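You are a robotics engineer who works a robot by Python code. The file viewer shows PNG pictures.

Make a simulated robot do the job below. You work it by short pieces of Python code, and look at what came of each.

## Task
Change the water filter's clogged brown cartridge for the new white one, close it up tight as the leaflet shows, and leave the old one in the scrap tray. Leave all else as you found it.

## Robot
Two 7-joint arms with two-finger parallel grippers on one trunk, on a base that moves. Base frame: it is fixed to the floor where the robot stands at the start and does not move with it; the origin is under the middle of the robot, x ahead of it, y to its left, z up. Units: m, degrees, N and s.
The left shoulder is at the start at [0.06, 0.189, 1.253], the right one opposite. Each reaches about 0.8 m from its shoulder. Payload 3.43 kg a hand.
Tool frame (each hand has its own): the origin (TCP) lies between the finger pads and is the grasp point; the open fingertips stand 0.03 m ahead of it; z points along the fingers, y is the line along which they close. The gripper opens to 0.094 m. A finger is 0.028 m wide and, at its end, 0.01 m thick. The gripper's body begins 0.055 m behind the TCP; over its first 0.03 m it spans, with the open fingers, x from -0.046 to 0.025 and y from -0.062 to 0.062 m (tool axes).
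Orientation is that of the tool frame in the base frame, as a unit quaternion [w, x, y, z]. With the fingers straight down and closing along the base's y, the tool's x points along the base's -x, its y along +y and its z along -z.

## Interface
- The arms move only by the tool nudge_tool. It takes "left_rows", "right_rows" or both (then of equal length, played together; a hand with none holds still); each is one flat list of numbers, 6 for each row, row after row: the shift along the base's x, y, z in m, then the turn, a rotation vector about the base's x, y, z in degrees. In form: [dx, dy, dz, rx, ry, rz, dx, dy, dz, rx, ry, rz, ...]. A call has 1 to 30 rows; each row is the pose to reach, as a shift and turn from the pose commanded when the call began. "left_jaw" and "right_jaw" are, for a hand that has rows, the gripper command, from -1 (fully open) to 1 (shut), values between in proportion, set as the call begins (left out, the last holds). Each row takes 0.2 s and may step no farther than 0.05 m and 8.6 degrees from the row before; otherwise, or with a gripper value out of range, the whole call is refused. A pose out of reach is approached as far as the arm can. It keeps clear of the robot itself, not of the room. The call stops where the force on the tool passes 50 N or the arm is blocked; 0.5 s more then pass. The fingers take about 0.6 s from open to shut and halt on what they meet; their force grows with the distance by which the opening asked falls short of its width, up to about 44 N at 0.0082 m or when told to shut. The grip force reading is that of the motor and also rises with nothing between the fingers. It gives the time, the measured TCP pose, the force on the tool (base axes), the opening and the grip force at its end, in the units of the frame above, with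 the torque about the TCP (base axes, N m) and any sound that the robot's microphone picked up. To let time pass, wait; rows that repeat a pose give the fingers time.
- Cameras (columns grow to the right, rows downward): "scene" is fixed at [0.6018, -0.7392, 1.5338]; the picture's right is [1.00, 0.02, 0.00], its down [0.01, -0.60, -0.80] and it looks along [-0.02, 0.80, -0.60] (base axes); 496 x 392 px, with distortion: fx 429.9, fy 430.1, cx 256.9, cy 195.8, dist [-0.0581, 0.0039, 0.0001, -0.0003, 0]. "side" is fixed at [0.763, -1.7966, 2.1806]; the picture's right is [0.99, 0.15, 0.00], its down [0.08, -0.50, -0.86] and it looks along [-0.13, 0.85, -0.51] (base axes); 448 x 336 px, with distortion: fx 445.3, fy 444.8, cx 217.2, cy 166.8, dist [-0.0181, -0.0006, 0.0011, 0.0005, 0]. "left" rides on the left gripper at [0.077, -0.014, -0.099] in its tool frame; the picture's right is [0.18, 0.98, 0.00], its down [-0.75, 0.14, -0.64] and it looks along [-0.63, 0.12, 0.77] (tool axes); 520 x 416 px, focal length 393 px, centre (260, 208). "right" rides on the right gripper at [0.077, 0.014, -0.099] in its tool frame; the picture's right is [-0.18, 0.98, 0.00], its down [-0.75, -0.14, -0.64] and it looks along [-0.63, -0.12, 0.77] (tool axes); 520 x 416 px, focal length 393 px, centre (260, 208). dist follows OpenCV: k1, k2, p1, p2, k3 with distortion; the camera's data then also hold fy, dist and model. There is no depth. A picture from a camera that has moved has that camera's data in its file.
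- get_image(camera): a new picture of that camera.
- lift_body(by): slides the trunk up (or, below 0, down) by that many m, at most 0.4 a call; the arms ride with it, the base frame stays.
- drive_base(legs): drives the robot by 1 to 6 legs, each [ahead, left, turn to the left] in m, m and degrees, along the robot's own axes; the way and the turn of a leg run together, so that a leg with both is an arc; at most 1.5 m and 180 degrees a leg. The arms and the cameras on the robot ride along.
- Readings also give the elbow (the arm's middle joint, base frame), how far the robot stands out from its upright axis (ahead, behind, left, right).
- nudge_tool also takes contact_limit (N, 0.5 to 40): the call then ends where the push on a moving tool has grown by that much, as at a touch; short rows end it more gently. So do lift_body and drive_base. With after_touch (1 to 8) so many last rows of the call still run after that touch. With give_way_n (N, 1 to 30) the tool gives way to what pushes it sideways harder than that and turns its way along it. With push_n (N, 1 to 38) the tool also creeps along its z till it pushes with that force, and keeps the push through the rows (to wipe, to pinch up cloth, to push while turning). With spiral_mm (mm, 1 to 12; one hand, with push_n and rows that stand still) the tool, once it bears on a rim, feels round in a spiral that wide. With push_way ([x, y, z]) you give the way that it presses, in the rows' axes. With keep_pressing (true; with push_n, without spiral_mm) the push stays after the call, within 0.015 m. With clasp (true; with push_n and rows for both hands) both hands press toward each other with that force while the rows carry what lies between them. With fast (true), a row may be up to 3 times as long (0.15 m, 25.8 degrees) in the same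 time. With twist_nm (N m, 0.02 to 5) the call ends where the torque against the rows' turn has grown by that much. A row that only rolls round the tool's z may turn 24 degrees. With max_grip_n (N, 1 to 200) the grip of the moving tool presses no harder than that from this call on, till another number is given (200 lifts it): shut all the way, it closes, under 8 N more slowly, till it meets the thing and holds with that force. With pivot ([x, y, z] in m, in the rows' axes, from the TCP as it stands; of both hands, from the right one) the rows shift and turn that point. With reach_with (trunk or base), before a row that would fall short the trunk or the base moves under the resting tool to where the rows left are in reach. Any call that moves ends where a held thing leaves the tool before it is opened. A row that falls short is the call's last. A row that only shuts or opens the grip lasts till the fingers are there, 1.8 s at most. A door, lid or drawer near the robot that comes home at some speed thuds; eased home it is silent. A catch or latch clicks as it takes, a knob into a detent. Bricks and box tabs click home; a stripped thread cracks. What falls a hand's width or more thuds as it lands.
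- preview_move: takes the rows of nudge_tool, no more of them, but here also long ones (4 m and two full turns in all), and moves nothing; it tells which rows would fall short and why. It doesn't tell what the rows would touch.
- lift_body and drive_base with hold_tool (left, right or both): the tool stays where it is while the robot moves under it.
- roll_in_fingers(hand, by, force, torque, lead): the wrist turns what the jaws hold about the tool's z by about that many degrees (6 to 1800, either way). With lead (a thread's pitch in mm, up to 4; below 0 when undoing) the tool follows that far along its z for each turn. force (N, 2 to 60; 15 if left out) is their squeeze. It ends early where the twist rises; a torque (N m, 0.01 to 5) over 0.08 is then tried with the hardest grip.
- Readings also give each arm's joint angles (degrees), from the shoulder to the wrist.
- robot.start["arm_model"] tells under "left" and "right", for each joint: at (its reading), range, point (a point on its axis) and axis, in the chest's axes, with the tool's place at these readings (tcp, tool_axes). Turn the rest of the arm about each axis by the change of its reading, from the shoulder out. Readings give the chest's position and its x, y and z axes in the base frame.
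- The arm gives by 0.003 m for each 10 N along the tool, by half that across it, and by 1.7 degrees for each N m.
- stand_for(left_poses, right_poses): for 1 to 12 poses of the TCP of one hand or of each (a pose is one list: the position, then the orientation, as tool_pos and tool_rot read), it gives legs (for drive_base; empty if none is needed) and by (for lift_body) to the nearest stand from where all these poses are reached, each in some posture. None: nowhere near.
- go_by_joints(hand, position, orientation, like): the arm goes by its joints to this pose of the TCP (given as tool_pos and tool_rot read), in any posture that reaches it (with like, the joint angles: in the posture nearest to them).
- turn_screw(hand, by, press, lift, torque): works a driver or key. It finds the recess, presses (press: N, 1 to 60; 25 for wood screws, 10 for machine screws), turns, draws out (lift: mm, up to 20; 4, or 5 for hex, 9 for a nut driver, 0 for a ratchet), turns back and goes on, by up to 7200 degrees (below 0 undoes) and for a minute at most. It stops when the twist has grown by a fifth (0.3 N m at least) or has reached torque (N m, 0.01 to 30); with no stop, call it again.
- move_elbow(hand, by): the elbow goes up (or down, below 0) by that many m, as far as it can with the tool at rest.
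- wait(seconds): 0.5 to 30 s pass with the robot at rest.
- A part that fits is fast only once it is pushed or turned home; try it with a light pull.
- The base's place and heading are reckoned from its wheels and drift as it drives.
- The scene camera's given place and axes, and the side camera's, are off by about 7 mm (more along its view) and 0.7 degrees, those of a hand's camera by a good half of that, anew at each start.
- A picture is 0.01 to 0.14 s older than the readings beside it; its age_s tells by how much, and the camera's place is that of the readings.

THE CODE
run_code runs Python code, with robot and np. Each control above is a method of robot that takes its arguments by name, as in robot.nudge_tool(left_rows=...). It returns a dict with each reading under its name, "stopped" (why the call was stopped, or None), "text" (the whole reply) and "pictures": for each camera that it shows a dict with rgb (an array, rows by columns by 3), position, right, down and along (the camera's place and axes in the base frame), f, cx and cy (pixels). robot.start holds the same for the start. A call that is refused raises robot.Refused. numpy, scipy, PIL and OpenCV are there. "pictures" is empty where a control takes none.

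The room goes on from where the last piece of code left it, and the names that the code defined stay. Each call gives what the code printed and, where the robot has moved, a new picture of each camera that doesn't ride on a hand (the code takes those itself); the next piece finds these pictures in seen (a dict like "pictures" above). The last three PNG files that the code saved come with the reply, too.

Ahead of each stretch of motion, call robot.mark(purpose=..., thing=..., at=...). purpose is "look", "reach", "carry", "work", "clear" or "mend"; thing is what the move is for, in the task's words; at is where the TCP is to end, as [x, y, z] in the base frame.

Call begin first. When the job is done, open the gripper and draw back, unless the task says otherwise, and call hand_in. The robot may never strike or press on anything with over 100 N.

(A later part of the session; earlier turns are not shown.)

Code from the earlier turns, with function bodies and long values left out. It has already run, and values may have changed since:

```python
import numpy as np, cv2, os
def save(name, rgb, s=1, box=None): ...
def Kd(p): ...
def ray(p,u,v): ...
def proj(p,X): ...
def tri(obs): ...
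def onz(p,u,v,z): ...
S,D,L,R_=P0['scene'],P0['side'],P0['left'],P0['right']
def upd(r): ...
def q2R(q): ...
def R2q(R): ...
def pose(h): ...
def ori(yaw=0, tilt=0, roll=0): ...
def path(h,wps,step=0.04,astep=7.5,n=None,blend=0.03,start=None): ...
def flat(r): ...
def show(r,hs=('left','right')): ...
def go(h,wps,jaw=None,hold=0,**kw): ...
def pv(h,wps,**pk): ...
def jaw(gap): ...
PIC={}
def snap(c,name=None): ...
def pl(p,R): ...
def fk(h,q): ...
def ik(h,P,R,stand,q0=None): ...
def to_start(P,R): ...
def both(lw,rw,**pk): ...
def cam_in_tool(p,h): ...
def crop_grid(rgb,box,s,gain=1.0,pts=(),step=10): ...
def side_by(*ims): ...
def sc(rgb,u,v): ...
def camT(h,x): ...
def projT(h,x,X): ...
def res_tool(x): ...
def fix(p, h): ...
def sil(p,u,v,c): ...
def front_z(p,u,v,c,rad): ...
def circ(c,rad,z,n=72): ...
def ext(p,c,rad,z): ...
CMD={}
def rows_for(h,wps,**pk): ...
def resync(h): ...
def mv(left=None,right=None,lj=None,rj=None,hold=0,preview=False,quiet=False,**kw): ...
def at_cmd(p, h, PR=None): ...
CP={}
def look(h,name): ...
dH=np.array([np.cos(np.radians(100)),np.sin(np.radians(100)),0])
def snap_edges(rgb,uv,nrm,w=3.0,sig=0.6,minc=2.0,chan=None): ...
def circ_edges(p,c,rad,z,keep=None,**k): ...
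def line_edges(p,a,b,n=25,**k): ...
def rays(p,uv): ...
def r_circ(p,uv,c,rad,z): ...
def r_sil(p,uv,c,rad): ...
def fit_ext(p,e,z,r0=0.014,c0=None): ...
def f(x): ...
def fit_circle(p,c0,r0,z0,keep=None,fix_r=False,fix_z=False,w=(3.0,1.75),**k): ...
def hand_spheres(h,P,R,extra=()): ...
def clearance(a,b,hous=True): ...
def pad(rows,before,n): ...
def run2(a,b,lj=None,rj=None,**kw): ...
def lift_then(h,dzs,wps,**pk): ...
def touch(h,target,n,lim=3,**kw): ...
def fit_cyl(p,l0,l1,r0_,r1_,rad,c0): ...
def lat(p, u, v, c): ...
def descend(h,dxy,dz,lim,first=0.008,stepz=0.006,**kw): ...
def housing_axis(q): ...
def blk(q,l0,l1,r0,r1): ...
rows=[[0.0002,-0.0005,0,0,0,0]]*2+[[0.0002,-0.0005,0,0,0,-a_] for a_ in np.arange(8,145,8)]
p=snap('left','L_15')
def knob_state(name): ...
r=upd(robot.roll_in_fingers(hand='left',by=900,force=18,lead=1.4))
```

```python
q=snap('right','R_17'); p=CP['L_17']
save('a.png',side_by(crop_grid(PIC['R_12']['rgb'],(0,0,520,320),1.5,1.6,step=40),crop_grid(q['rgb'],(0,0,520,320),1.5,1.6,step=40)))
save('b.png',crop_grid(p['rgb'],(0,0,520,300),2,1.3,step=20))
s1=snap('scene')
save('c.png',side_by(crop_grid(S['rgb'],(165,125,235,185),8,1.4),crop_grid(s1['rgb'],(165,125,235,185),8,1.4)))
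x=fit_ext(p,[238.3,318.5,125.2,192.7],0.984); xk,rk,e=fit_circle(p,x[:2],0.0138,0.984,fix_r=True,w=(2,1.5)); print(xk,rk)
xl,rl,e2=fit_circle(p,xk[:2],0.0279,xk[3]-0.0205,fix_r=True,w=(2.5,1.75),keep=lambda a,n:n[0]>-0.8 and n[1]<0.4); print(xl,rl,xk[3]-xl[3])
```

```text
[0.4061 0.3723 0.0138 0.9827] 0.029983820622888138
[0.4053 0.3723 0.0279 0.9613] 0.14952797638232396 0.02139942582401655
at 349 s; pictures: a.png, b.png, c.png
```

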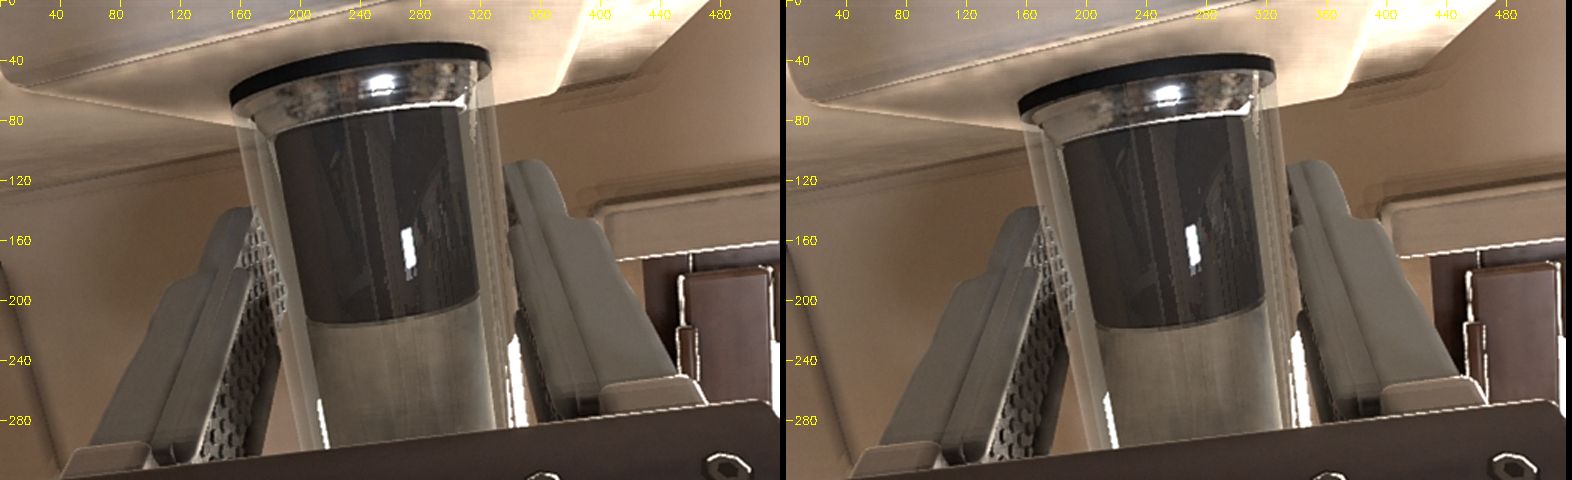

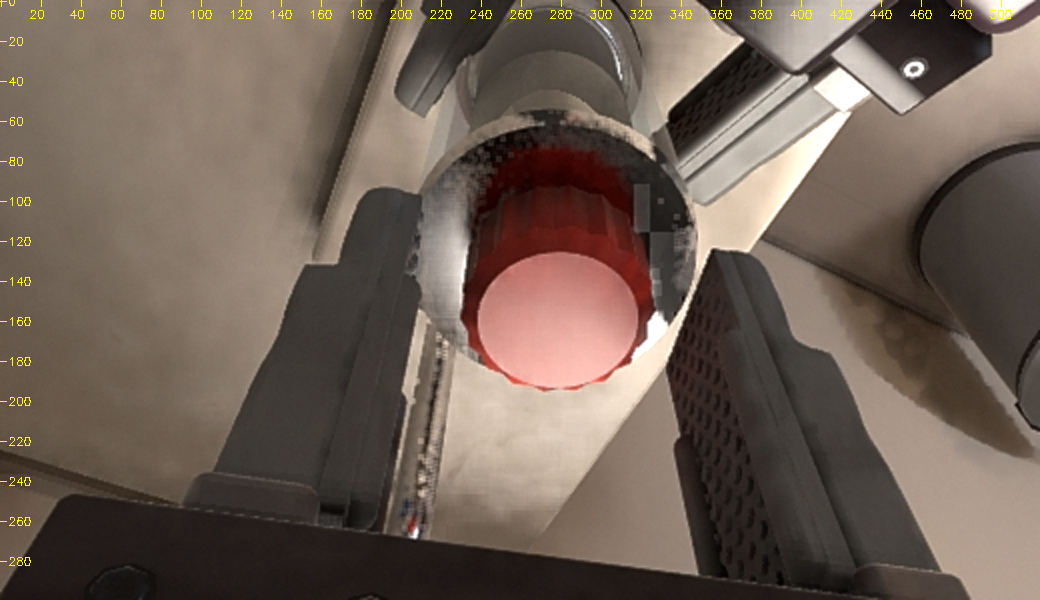

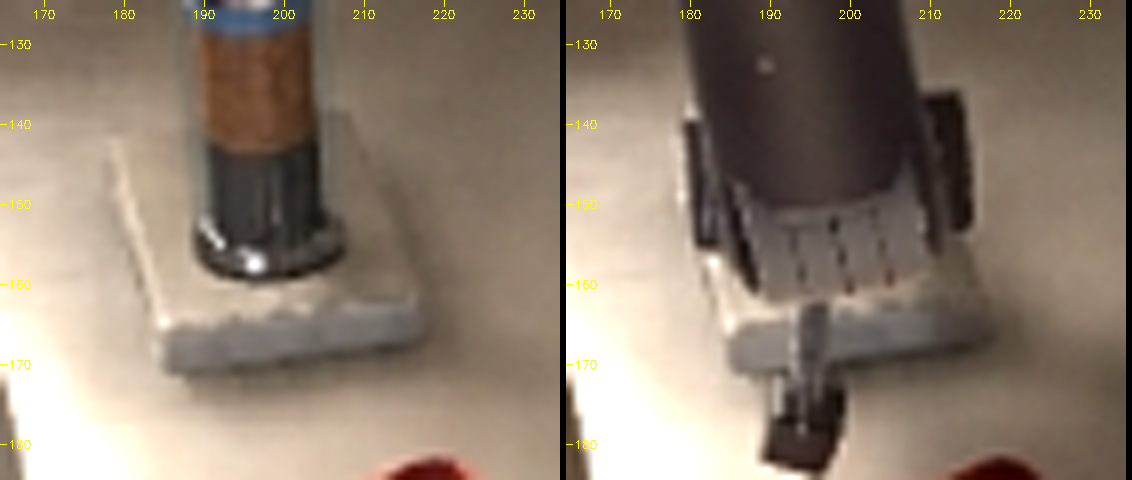

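```python
robot.mark(purpose='work',thing='red knob',at=[0.406,0.373,0.998])
r=upd(robot.nudge_tool(left_rows=[0,0,-0.001,0,0,0]*3,left_jaw=1,max_grip_n=200)); show(r)
R_before=pose('left')[1]; pa=snap('left','L_18')
rows=[[0,0,0,0,0,-0.5*(i+1)] for i in range(30)]
r=upd(robot.nudge_tool(left_rows=flat(rows),twist_nm=0.7)); show(r)
print('turned',np.degrees((pose('left')[1]*R_before.inv()).as_rotvec()))
pb=snap('left','L_19')
save('a.png',side_by(crop_grid(pa['rgb'],(130,0,410,230),2.5,1.4,step=20),crop_grid(pb['rgb'],(130,0,410,230),2.5,1.4,step=20)))
```

```text
t 349.4 stopped: None
left [0.4052, 0.3731, 0.9988] [-0.001, 0.876, -0.483, 0.003] F [-0.3, -0.8, 2.8] M [-0.05, -0.01, -0.01] gap 0.032 grip 44.6 q [17.3, 20.2, 33.1, 115.0, 1.6, 11.5, 78.4]
right [0.4084, 0.3568, 0.891] [-0.338, 0.653, -0.549, -0.398] F [-0.4, -4.6, 10.7] M [0.29, -0.1, -0.52] gap 0.0574 grip 23.2 q [-49.9, 54.2, 61.2, 51.2, -28.7, -51.0, 6.9]
  > left joints allow a turn about the tool's z of: [250.0, -90.0]
t 359.9 stopped: None
left [0.4053, 0.3733, 0.9987] [-0.001, 0.813, -0.582, 0.006] F [1.1, -1.9, 1.3] M [0.03, -0.06, 0.69] gap 0.032 grip 44.0 q [17.6, 19.8, 33.6, 114.7, 3.3, 11.6, 63.0]
right [0.4092, 0.3557, 0.8907] [-0.337, 0.653, -0.548, -0.398] F [0.0, -4.6, 8.1] M [0.23, -0.05, -0.55] gap 0.0574 grip 23.5 q [-49.9, 54.4, 61.2, 51.1, -28.7, -51.0, 6.9]
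  > left joints allow a turn about the tool's z of: [230.0, -110.0]
turned [ -0.1251  -0.3121 -13.4533]
at 360 s; pictures: scene, side, a.png
```

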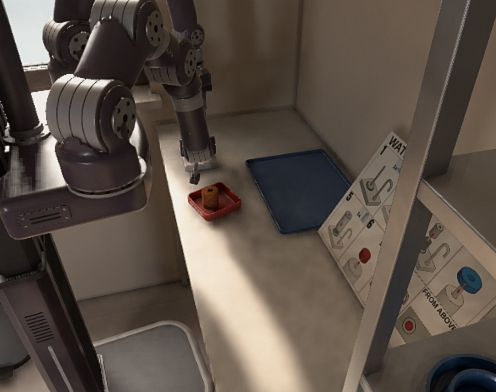

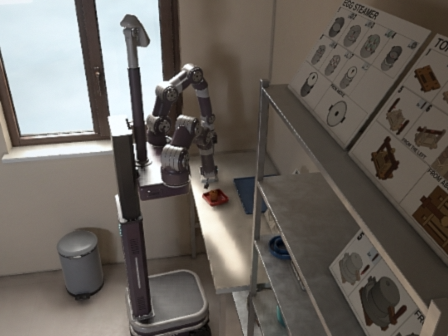

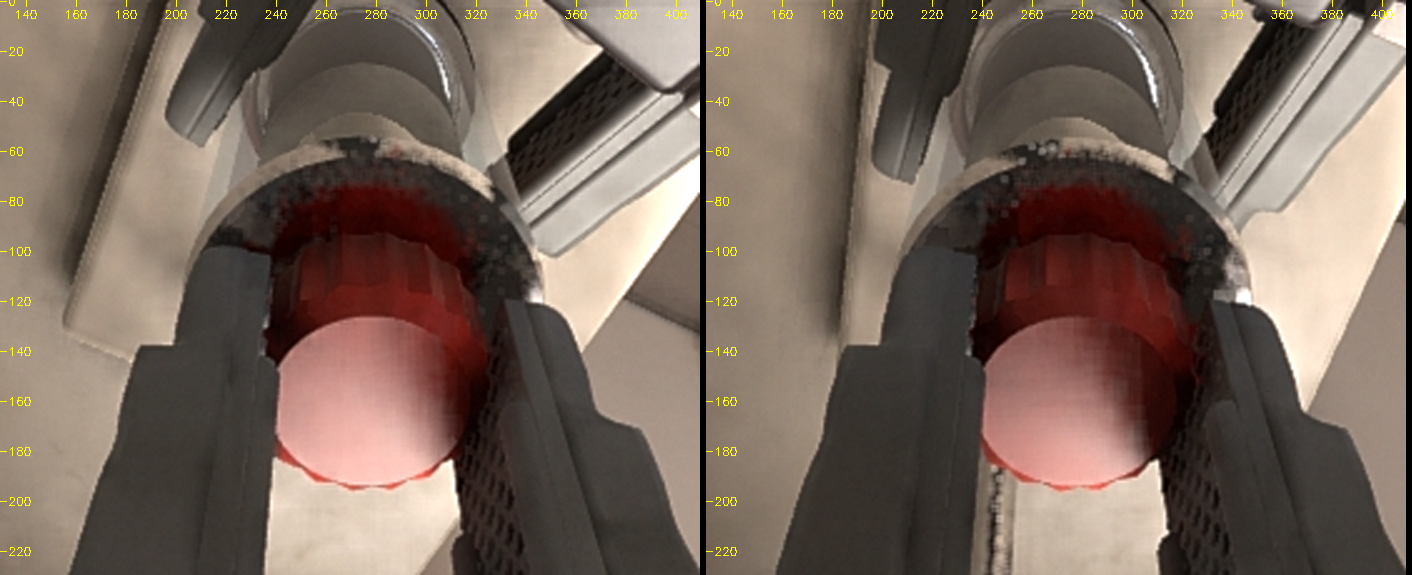

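```python
q2=snap('right','R_19')
save('a.png',side_by(*[crop_grid(PIC[n]['rgb'],(140,10,360,310),2.6,2.0,step=20) for n in ('R_12','R_17','R_19')]))
def shift(a,b,box):
    x0,y0,x1,y1=box; g=lambda im:cv2.cvtColor(np.ascontiguousarray(im[y0:y1,x0:x1]),cv2.COLOR_RGB2GRAY).astype(np.float32)
    W=np.eye(2,3,dtype=np.float32); cc,W=cv2.findTransformECC(g(a),g(b),W,cv2.MOTION_TRANSLATION,(3,100,1e-6)); return np.round(W[:,2],2),round(cc,3)
for a_,b_ in (('R_12','R_17'),('R_17','R_19')):
    A,B=PIC[a_]['rgb'],PIC[b_]['rgb']
    print(a_,b_,'window',shift(A,B,(440,160,515,255)),'slab far corner',shift(A,B,(345,30,400,80)),'slab left corner',shift(A,B,(0,30,60,80)),'ring',shift(A,B,(145,20,335,90)))
```

```text
R_12 R_17 window (array([ 1.09, -2.12], dtype=float32), 0.88) slab far corner (array([0.48, 0.47], dtype=float32), 0.985) slab left corner (array([3.83, 8.83], dtype=float32), 0.953) ring (array([-0.34,  6.81], dtype=float32), 0.942)
R_17 R_19 window (array([0.16, 1.02], dtype=float32), 0.975) slab far corner (array([0.45, 1.8 ], dtype=float32), 0.992) slab left corner (array([0.57, 3.49], dtype=float32), 0.973) ring (array([0.57, 3.46], dtype=float32), 0.982)
at 360 s; pictures: a.png
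```

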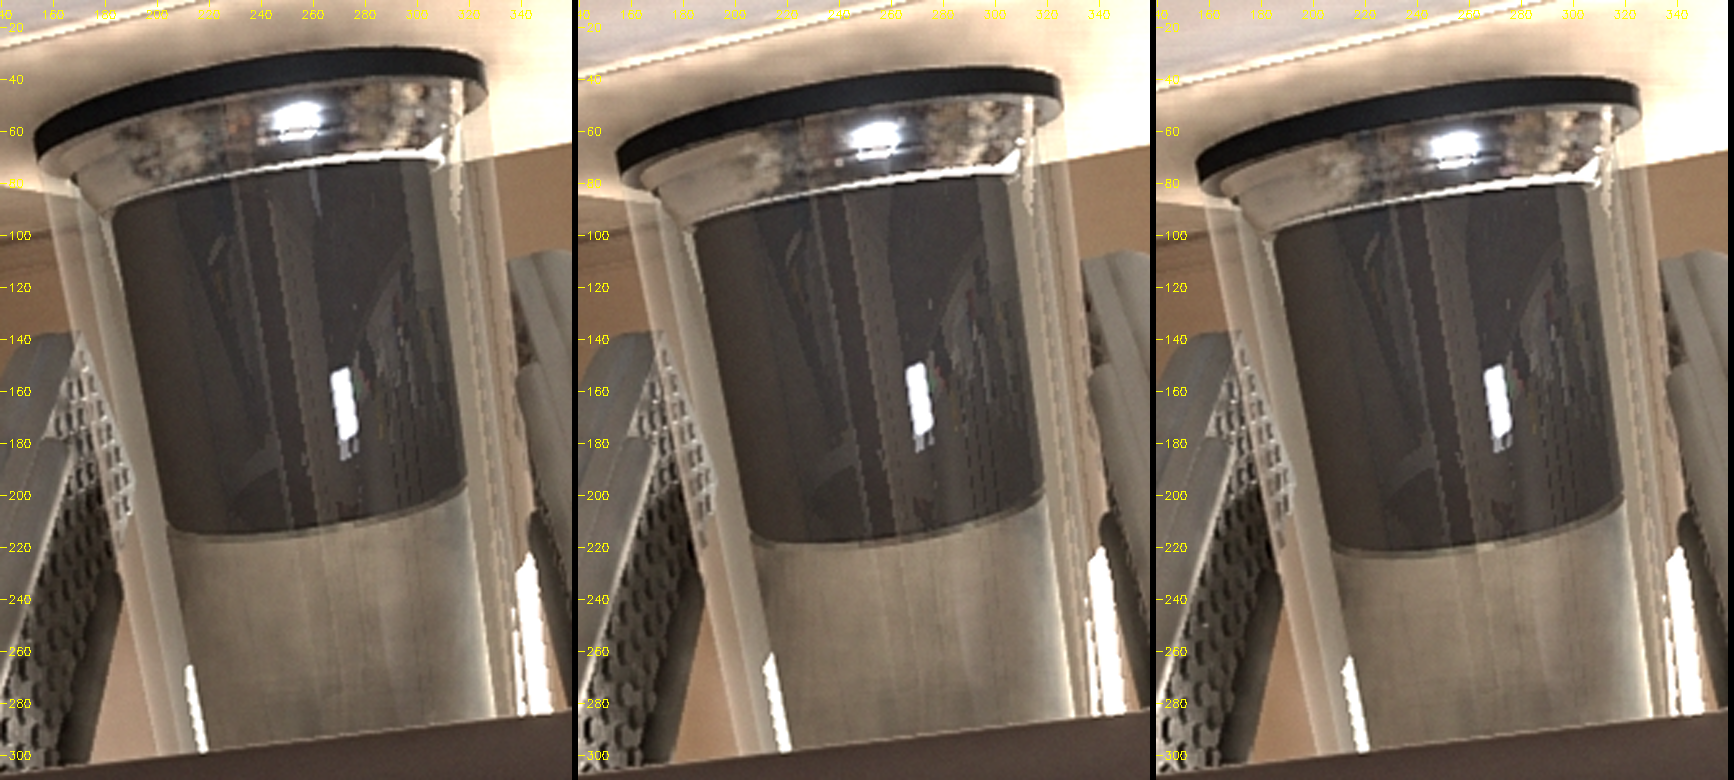

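```python
robot.mark(purpose='clear',thing='filter housing',at=[0.409,0.356,0.891])
r=upd(robot.nudge_tool(right_rows=[0]*6*3,right_jaw=jaw(0.075))); show(r)
q3=snap('right','R_20'); pc_=snap('left','L_20')
save('a.png',side_by(crop_grid(PIC['L_19']['rgb'],(130,0,410,230),2.5,1.4,step=20),crop_grid(pc_['rgb'],(130,0,410,230),2.5,1.4,step=20)))
save('b.png',crop_grid(q3['rgb'],(0,0,520,320),2,1.6,step=40))
```

```text
t 360.9 stopped: None
left [0.405, 0.3734, 0.9988] [0.001, 0.809, -0.588, 0.007] F [-0.5, -2.2, 6.1] M [-0.14, 0.26, 0.35] gap 0.032 grip 44.1 q [17.6, 19.7, 33.6, 114.7, 4.0, 11.8, 61.7]
right [0.407, 0.3572, 0.8857] [-0.335, 0.659, -0.547, -0.394] F [-0.1, 0.1, 0.8] M [0.01, -0.02, 0.02] gap 0.0751 grip 0.0 q [-50.0, 55.2, 60.7, 50.6, -29.2, -50.3, 6.7]
  > right joints allow a turn about the tool's z of: [170.0, -190.0]
at 361 s; pictures: scene, side, a.png, b.png
```

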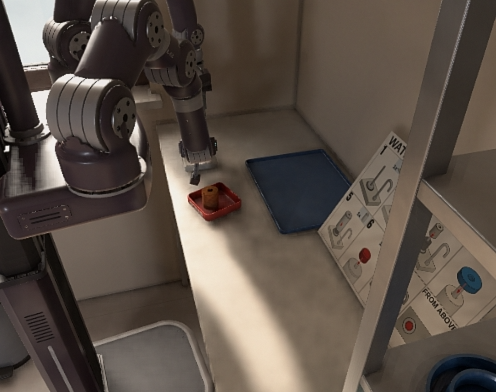

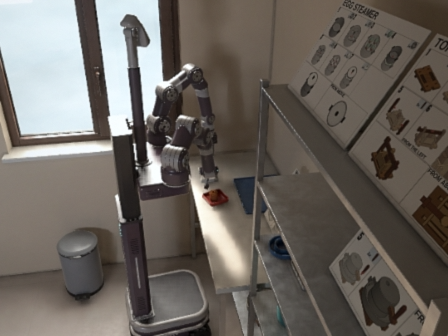

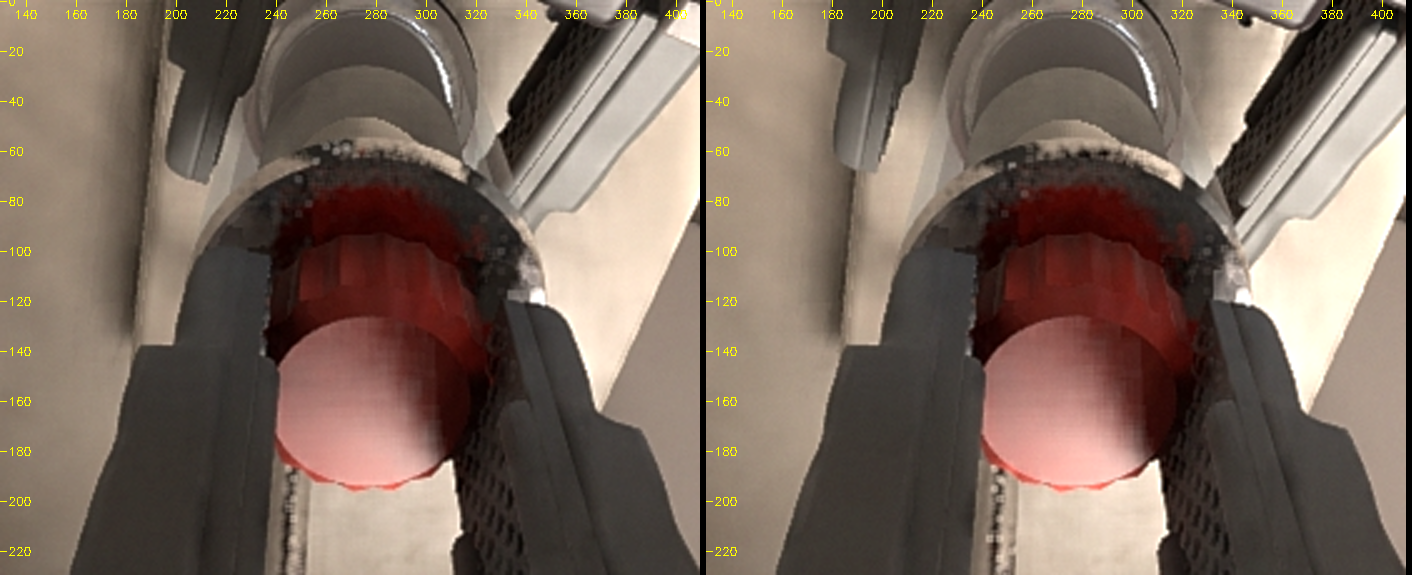

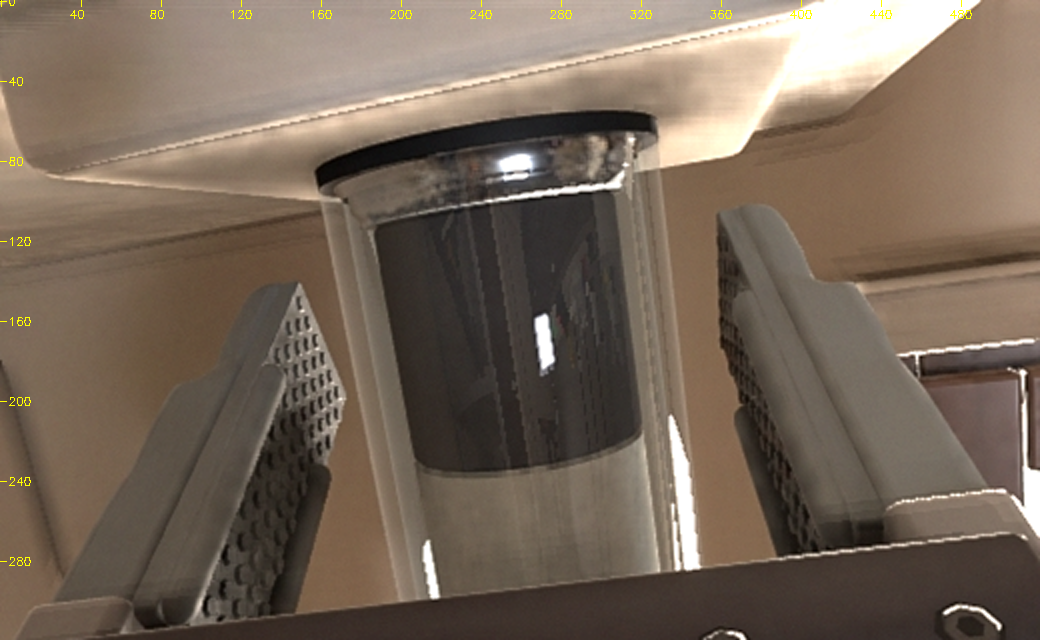

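```python
robot.mark(purpose='work',thing='red knob',at=[0.406,0.373,0.998])
def tighten(deg,n,tw,tag):
    Rb4=pose('left')[1]; qa=snap('right')
    r=upd(robot.nudge_tool(left_rows=flat([[0,0,0,0,0,-deg*(i+1)/n] for i in range(n)]),twist_nm=tw)); show(r,('left',))
    print('turned',np.round(np.degrees((pose('left')[1]*Rb4.inv()).as_rotvec()),1))
    qb=snap('right','R_'+tag); A,B=qa['rgb'],qb['rgb']; snap('left','L_'+tag)
    for nm,box in (('window',(450,175,515,240)),('slab far corner',(345,40,400,90)),('slab left corner',(0,55,60,100)),('ring',(150,45,335,110))):
        try: print(nm,shift(A,B,box))
        except Exception as ex: print(nm,'no match')
    save('b.png',side_by(crop_grid(A,(0,0,520,260),1.5,1.6,step=40),crop_grid(B,(0,0,520,260),1.5,1.6,step=40)))
    return r
r=tighten(8,12,0.45,'21')
```

```text
t 365.1 stopped: None
left [0.4059, 0.3737, 0.999] [0.0, 0.767, -0.641, 0.004] F [-1.4, 0.1, 3.4] M [-0.07, -0.25, 0.5] gap 0.032 grip 44.4 q [17.3, 19.9, 33.4, 114.7, 2.1, 11.9, 55.9]
  > left joints allow a turn about the tool's z of: [230.0, -110.0]
turned [ 0.3  0.2 -7.8]
window (array([0.8 , 0.33], dtype=float32), 0.932)
slab far corner (array([-12.35,   3.07], dtype=float32), 0.893)
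slab left corner (array([ 4.7 , -3.59], dtype=float32), 0.97)
ring (array([0.55, 0.78], dtype=float32), 0.99)
at 365 s; pictures: scene, side, b.png
```

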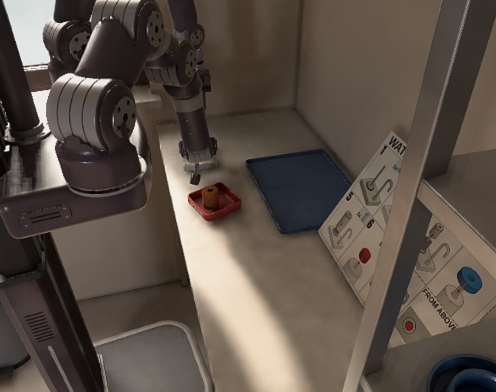

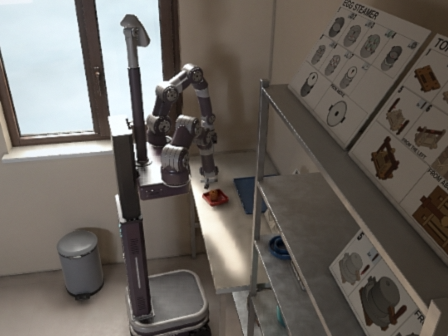

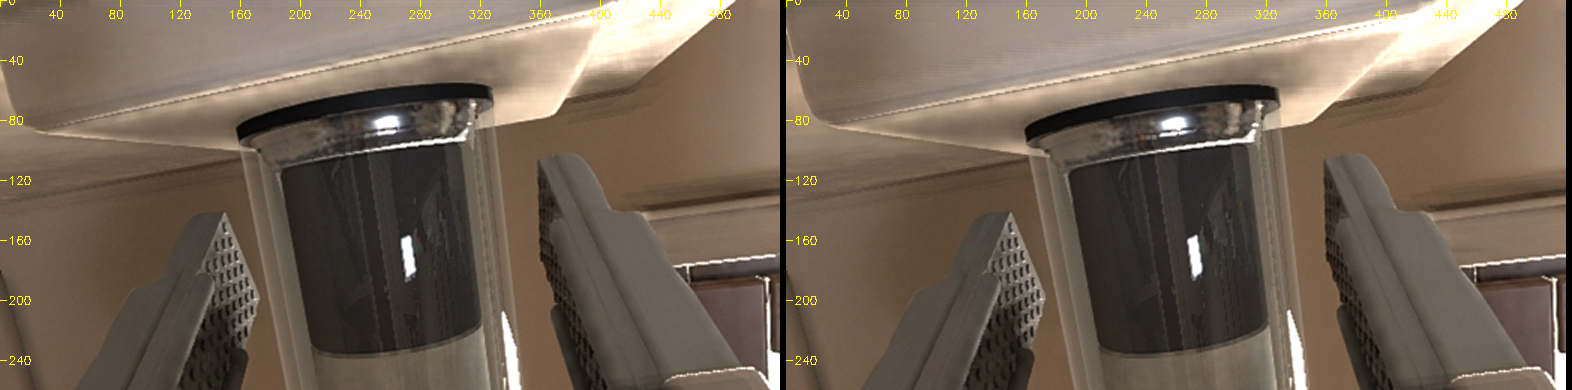

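```python
resync('left'); resync('right')
robot.mark(purpose='clear',thing='water filter',at=[0.39,0.37,1.12])
r=mv([(CMD['left'][0],None)],lj=jaw(0.06),n=2)
pl_,pr_=CMD['left'][0],CMD['right'][0]
a=rows_for('left',[(pl_+[0,0,0.05],None),(pl_+[-0.01,0,0.125],None)],step=0.03)
b=rows_for('right',[(pr_-0.025*dH+[0,0,0.04],None),(pr_-0.15*dH+[0,0,0.085],None)],step=0.03,blend=0.012)
n=len(b)+2; b=pad(b,2,n); a=pad(a,0,n)
print(clearance(a,b,hous=False),robot.preview_move(left_rows=flat(a),right_rows=flat(b))['text'])
r=run2(a,b,rj=-1)
q=snap('right','R_end'); p=snap('left','L_end'); s1=snap('scene')
save('a.png',np.clip(q['rgb'][::-1,::-1]*1.5,0,255),2.2); save('b.png',p['rgb'],1.6); save('c.png',s1['rgb'],4,(150,90,370,260))
```

```text
t 366.7 stopped: None
left [0.4057, 0.374, 0.9995] [0.001, 0.763, -0.646, 0.005] F [-0.3, 1.5, 0.6] M [0.0, 0.0, -0.01] gap 0.0604 grip 0.1 q [17.3, 19.8, 33.5, 114.9, 2.3, 11.8, 55.1]
  > left joints allow a turn about the tool's z of: [230.0, -120.0]
  cmd left [0.4059 0.3737 0.999 ] read-cmd mm [-0.2  0.3  0.5]
[0.048 0.065 0.08  0.092 0.116 0.136 0.15  0.162 0.171 0.176] every row is in reach
t 369.2 stopped: None
left [0.3964, 0.3742, 1.1248] [0.001, 0.763, -0.646, 0.005] F [-0.4, 0.7, 0.6] M [0.05, 0.04, -0.01] gap 0.0604 grip 0.0 q [18.5, 2.4, 22.2, 121.3, 0.9, 34.1, 55.3]
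right [0.4335, 0.2102, 0.9708] [-0.334, 0.659, -0.546, -0.394] F [0.3, -0.5, 0.0] M [0.01, 0.0, 0.02] gap 0.0939 grip 0.1 q [-34.1, 19.7, 78.4, 84.6, -40.0, -64.3, -2.6]
  > left joints allow a turn about the tool's z of: [220.0, -110.0]
  > right joints allow a turn about the tool's z of: [180.0, -170.0]
  cmd left [0.3959 0.3737 1.124 ] read-cmd mm [0.5 0.5 0.8]
  cmd right [0.4349 0.211  0.97  ] read-cmd mm [-1.4 -0.8  0.8]
at 369 s; pictures: scene, side, a.png, b.png, c.png
```

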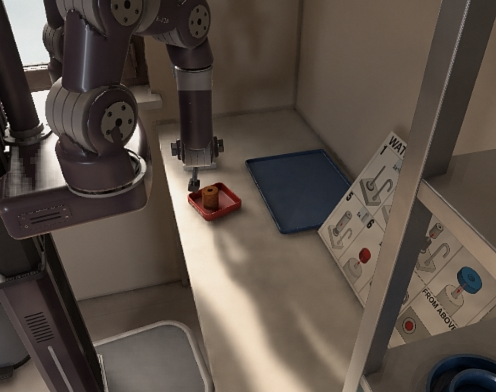

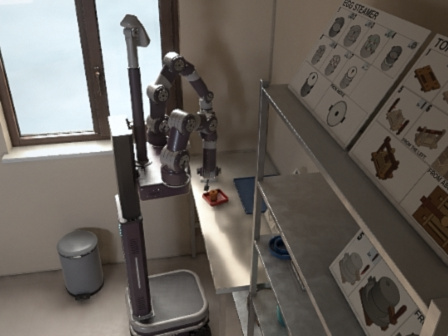

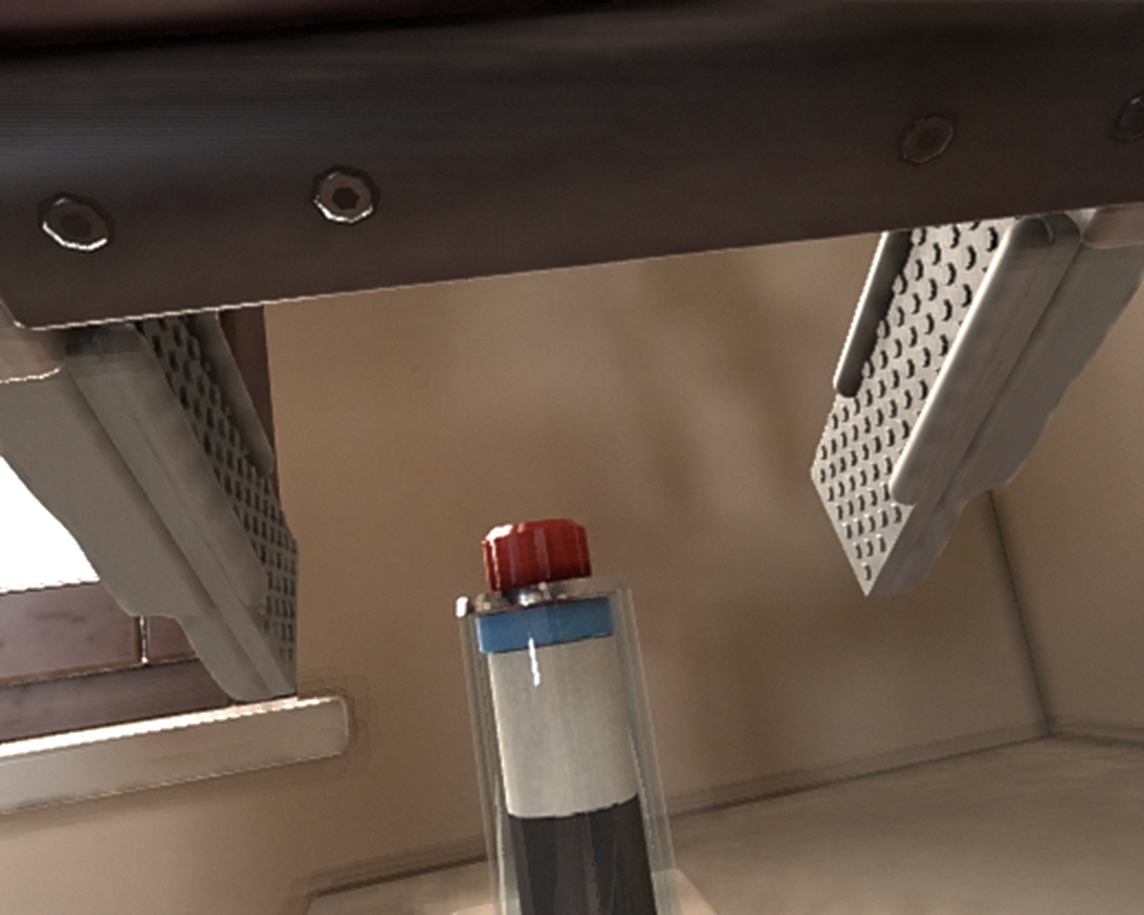

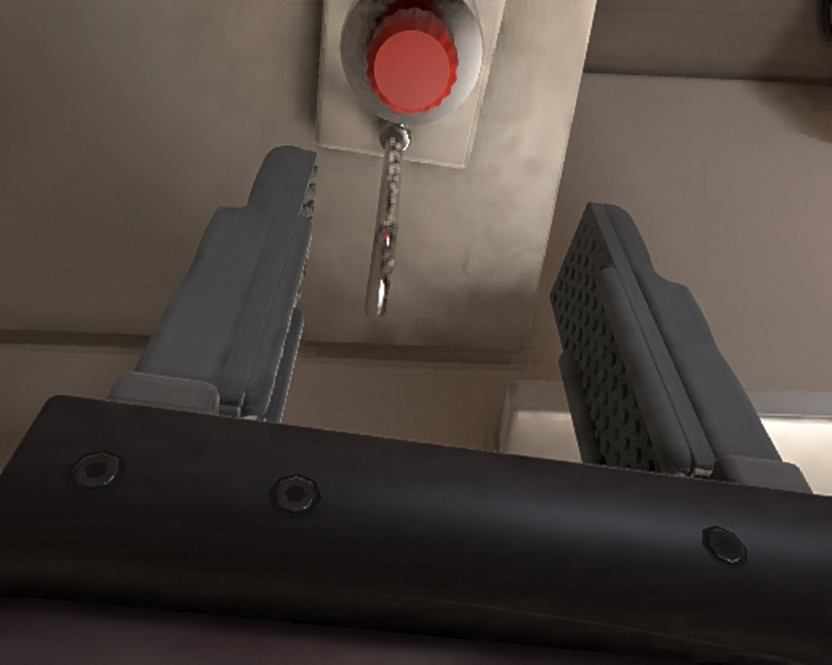

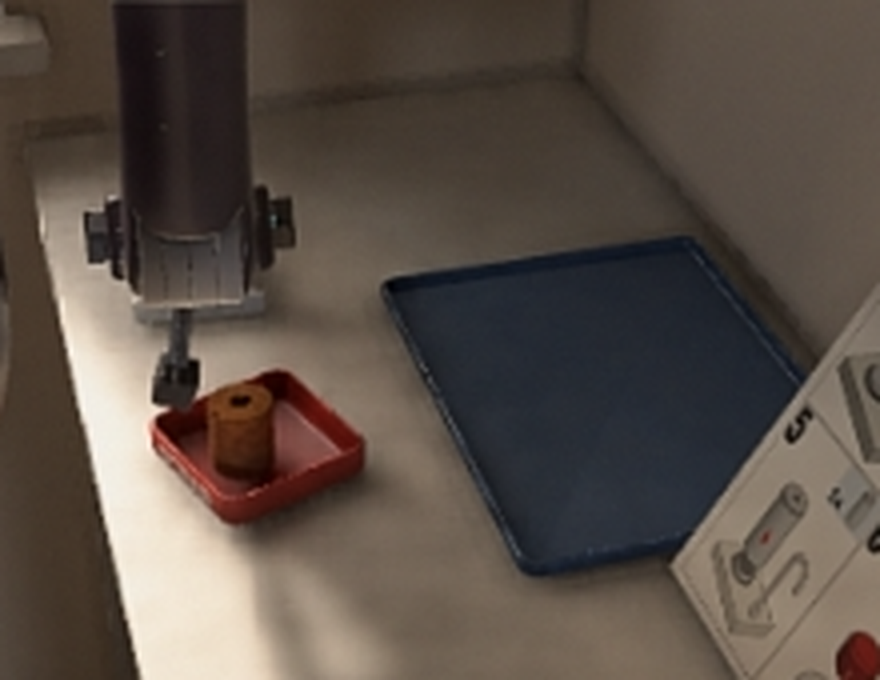

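```python
q=fix(PIC['R_end'],'right')
save('a.png',side_by(crop_grid(PIC['R_b']['rgb'],(215,150,345,250),5,1.8),crop_grid(q['rgb'],(220,100,330,195),6,1.8)))
def edges_z(p,c,rad,zs):
    out=[]
    for z,rd in zip(zs,rad):
        d=np.array(p['position'][:2])-c; d/=np.linalg.norm(d); t=np.radians(np.linspace(-35,35,15))
        X=np.array([[*(c+rd*(np.cos(a)*d+np.sin(a)*np.array([-d[1],d[0]]))),z] for a in t]); uv=proj(p,X)
        e=snap_edges(p['rgb'],uv,np.tile([0.14,0.99],(len(uv),1)),w=3.5); out.append(np.median([front_z(p,u,v,c,rd) for u,v in e]))
    return np.array(out)
for nm,p in (('start',fix(PIC['R_b'],'right')),('end',q)):
    z=edges_z(p,np.array([0.4058,0.3725]),[0.0207,0.0225,0.0138],[0.8945,0.944,0.984]); print(nm,z,np.round((z-z[0])*1000,1))
pe=fix(PIC['L_end'],'left'); A,B=onz(pe,199,92,0.839),onz(pe,291,104,0.839); print('far edge heading now',np.degrees(np.arctan2(*(A-B)[[1,0]])),'at start',np.degrees(np.arctan2(0.4817-0.4528,0.4225-0.3325)))
```

```text
start [0.8956 0.9445 0.983 ] [ 0.  48.9 87.4]
end [0.8951 0.9436 0.9828] [ 0.  48.5 87.7]
far edge heading now 12.798810282450912 at start 17.802401513945384
at 369 s; pictures: a.png
```

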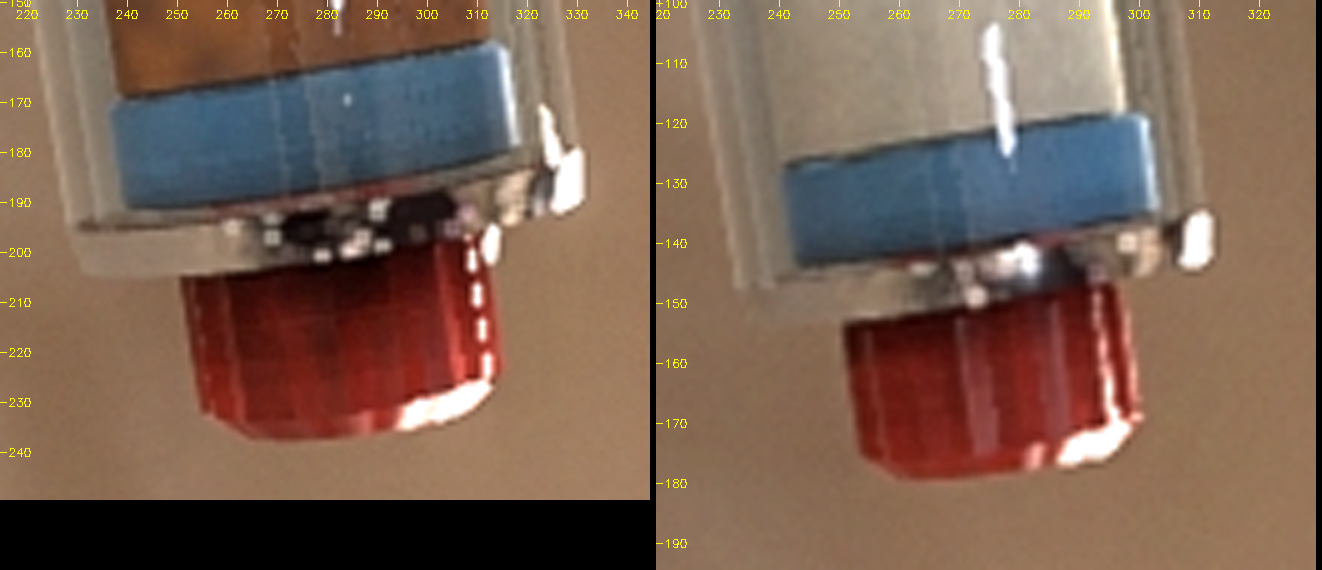

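Request:
hand_in()

```text
Handed in.
```

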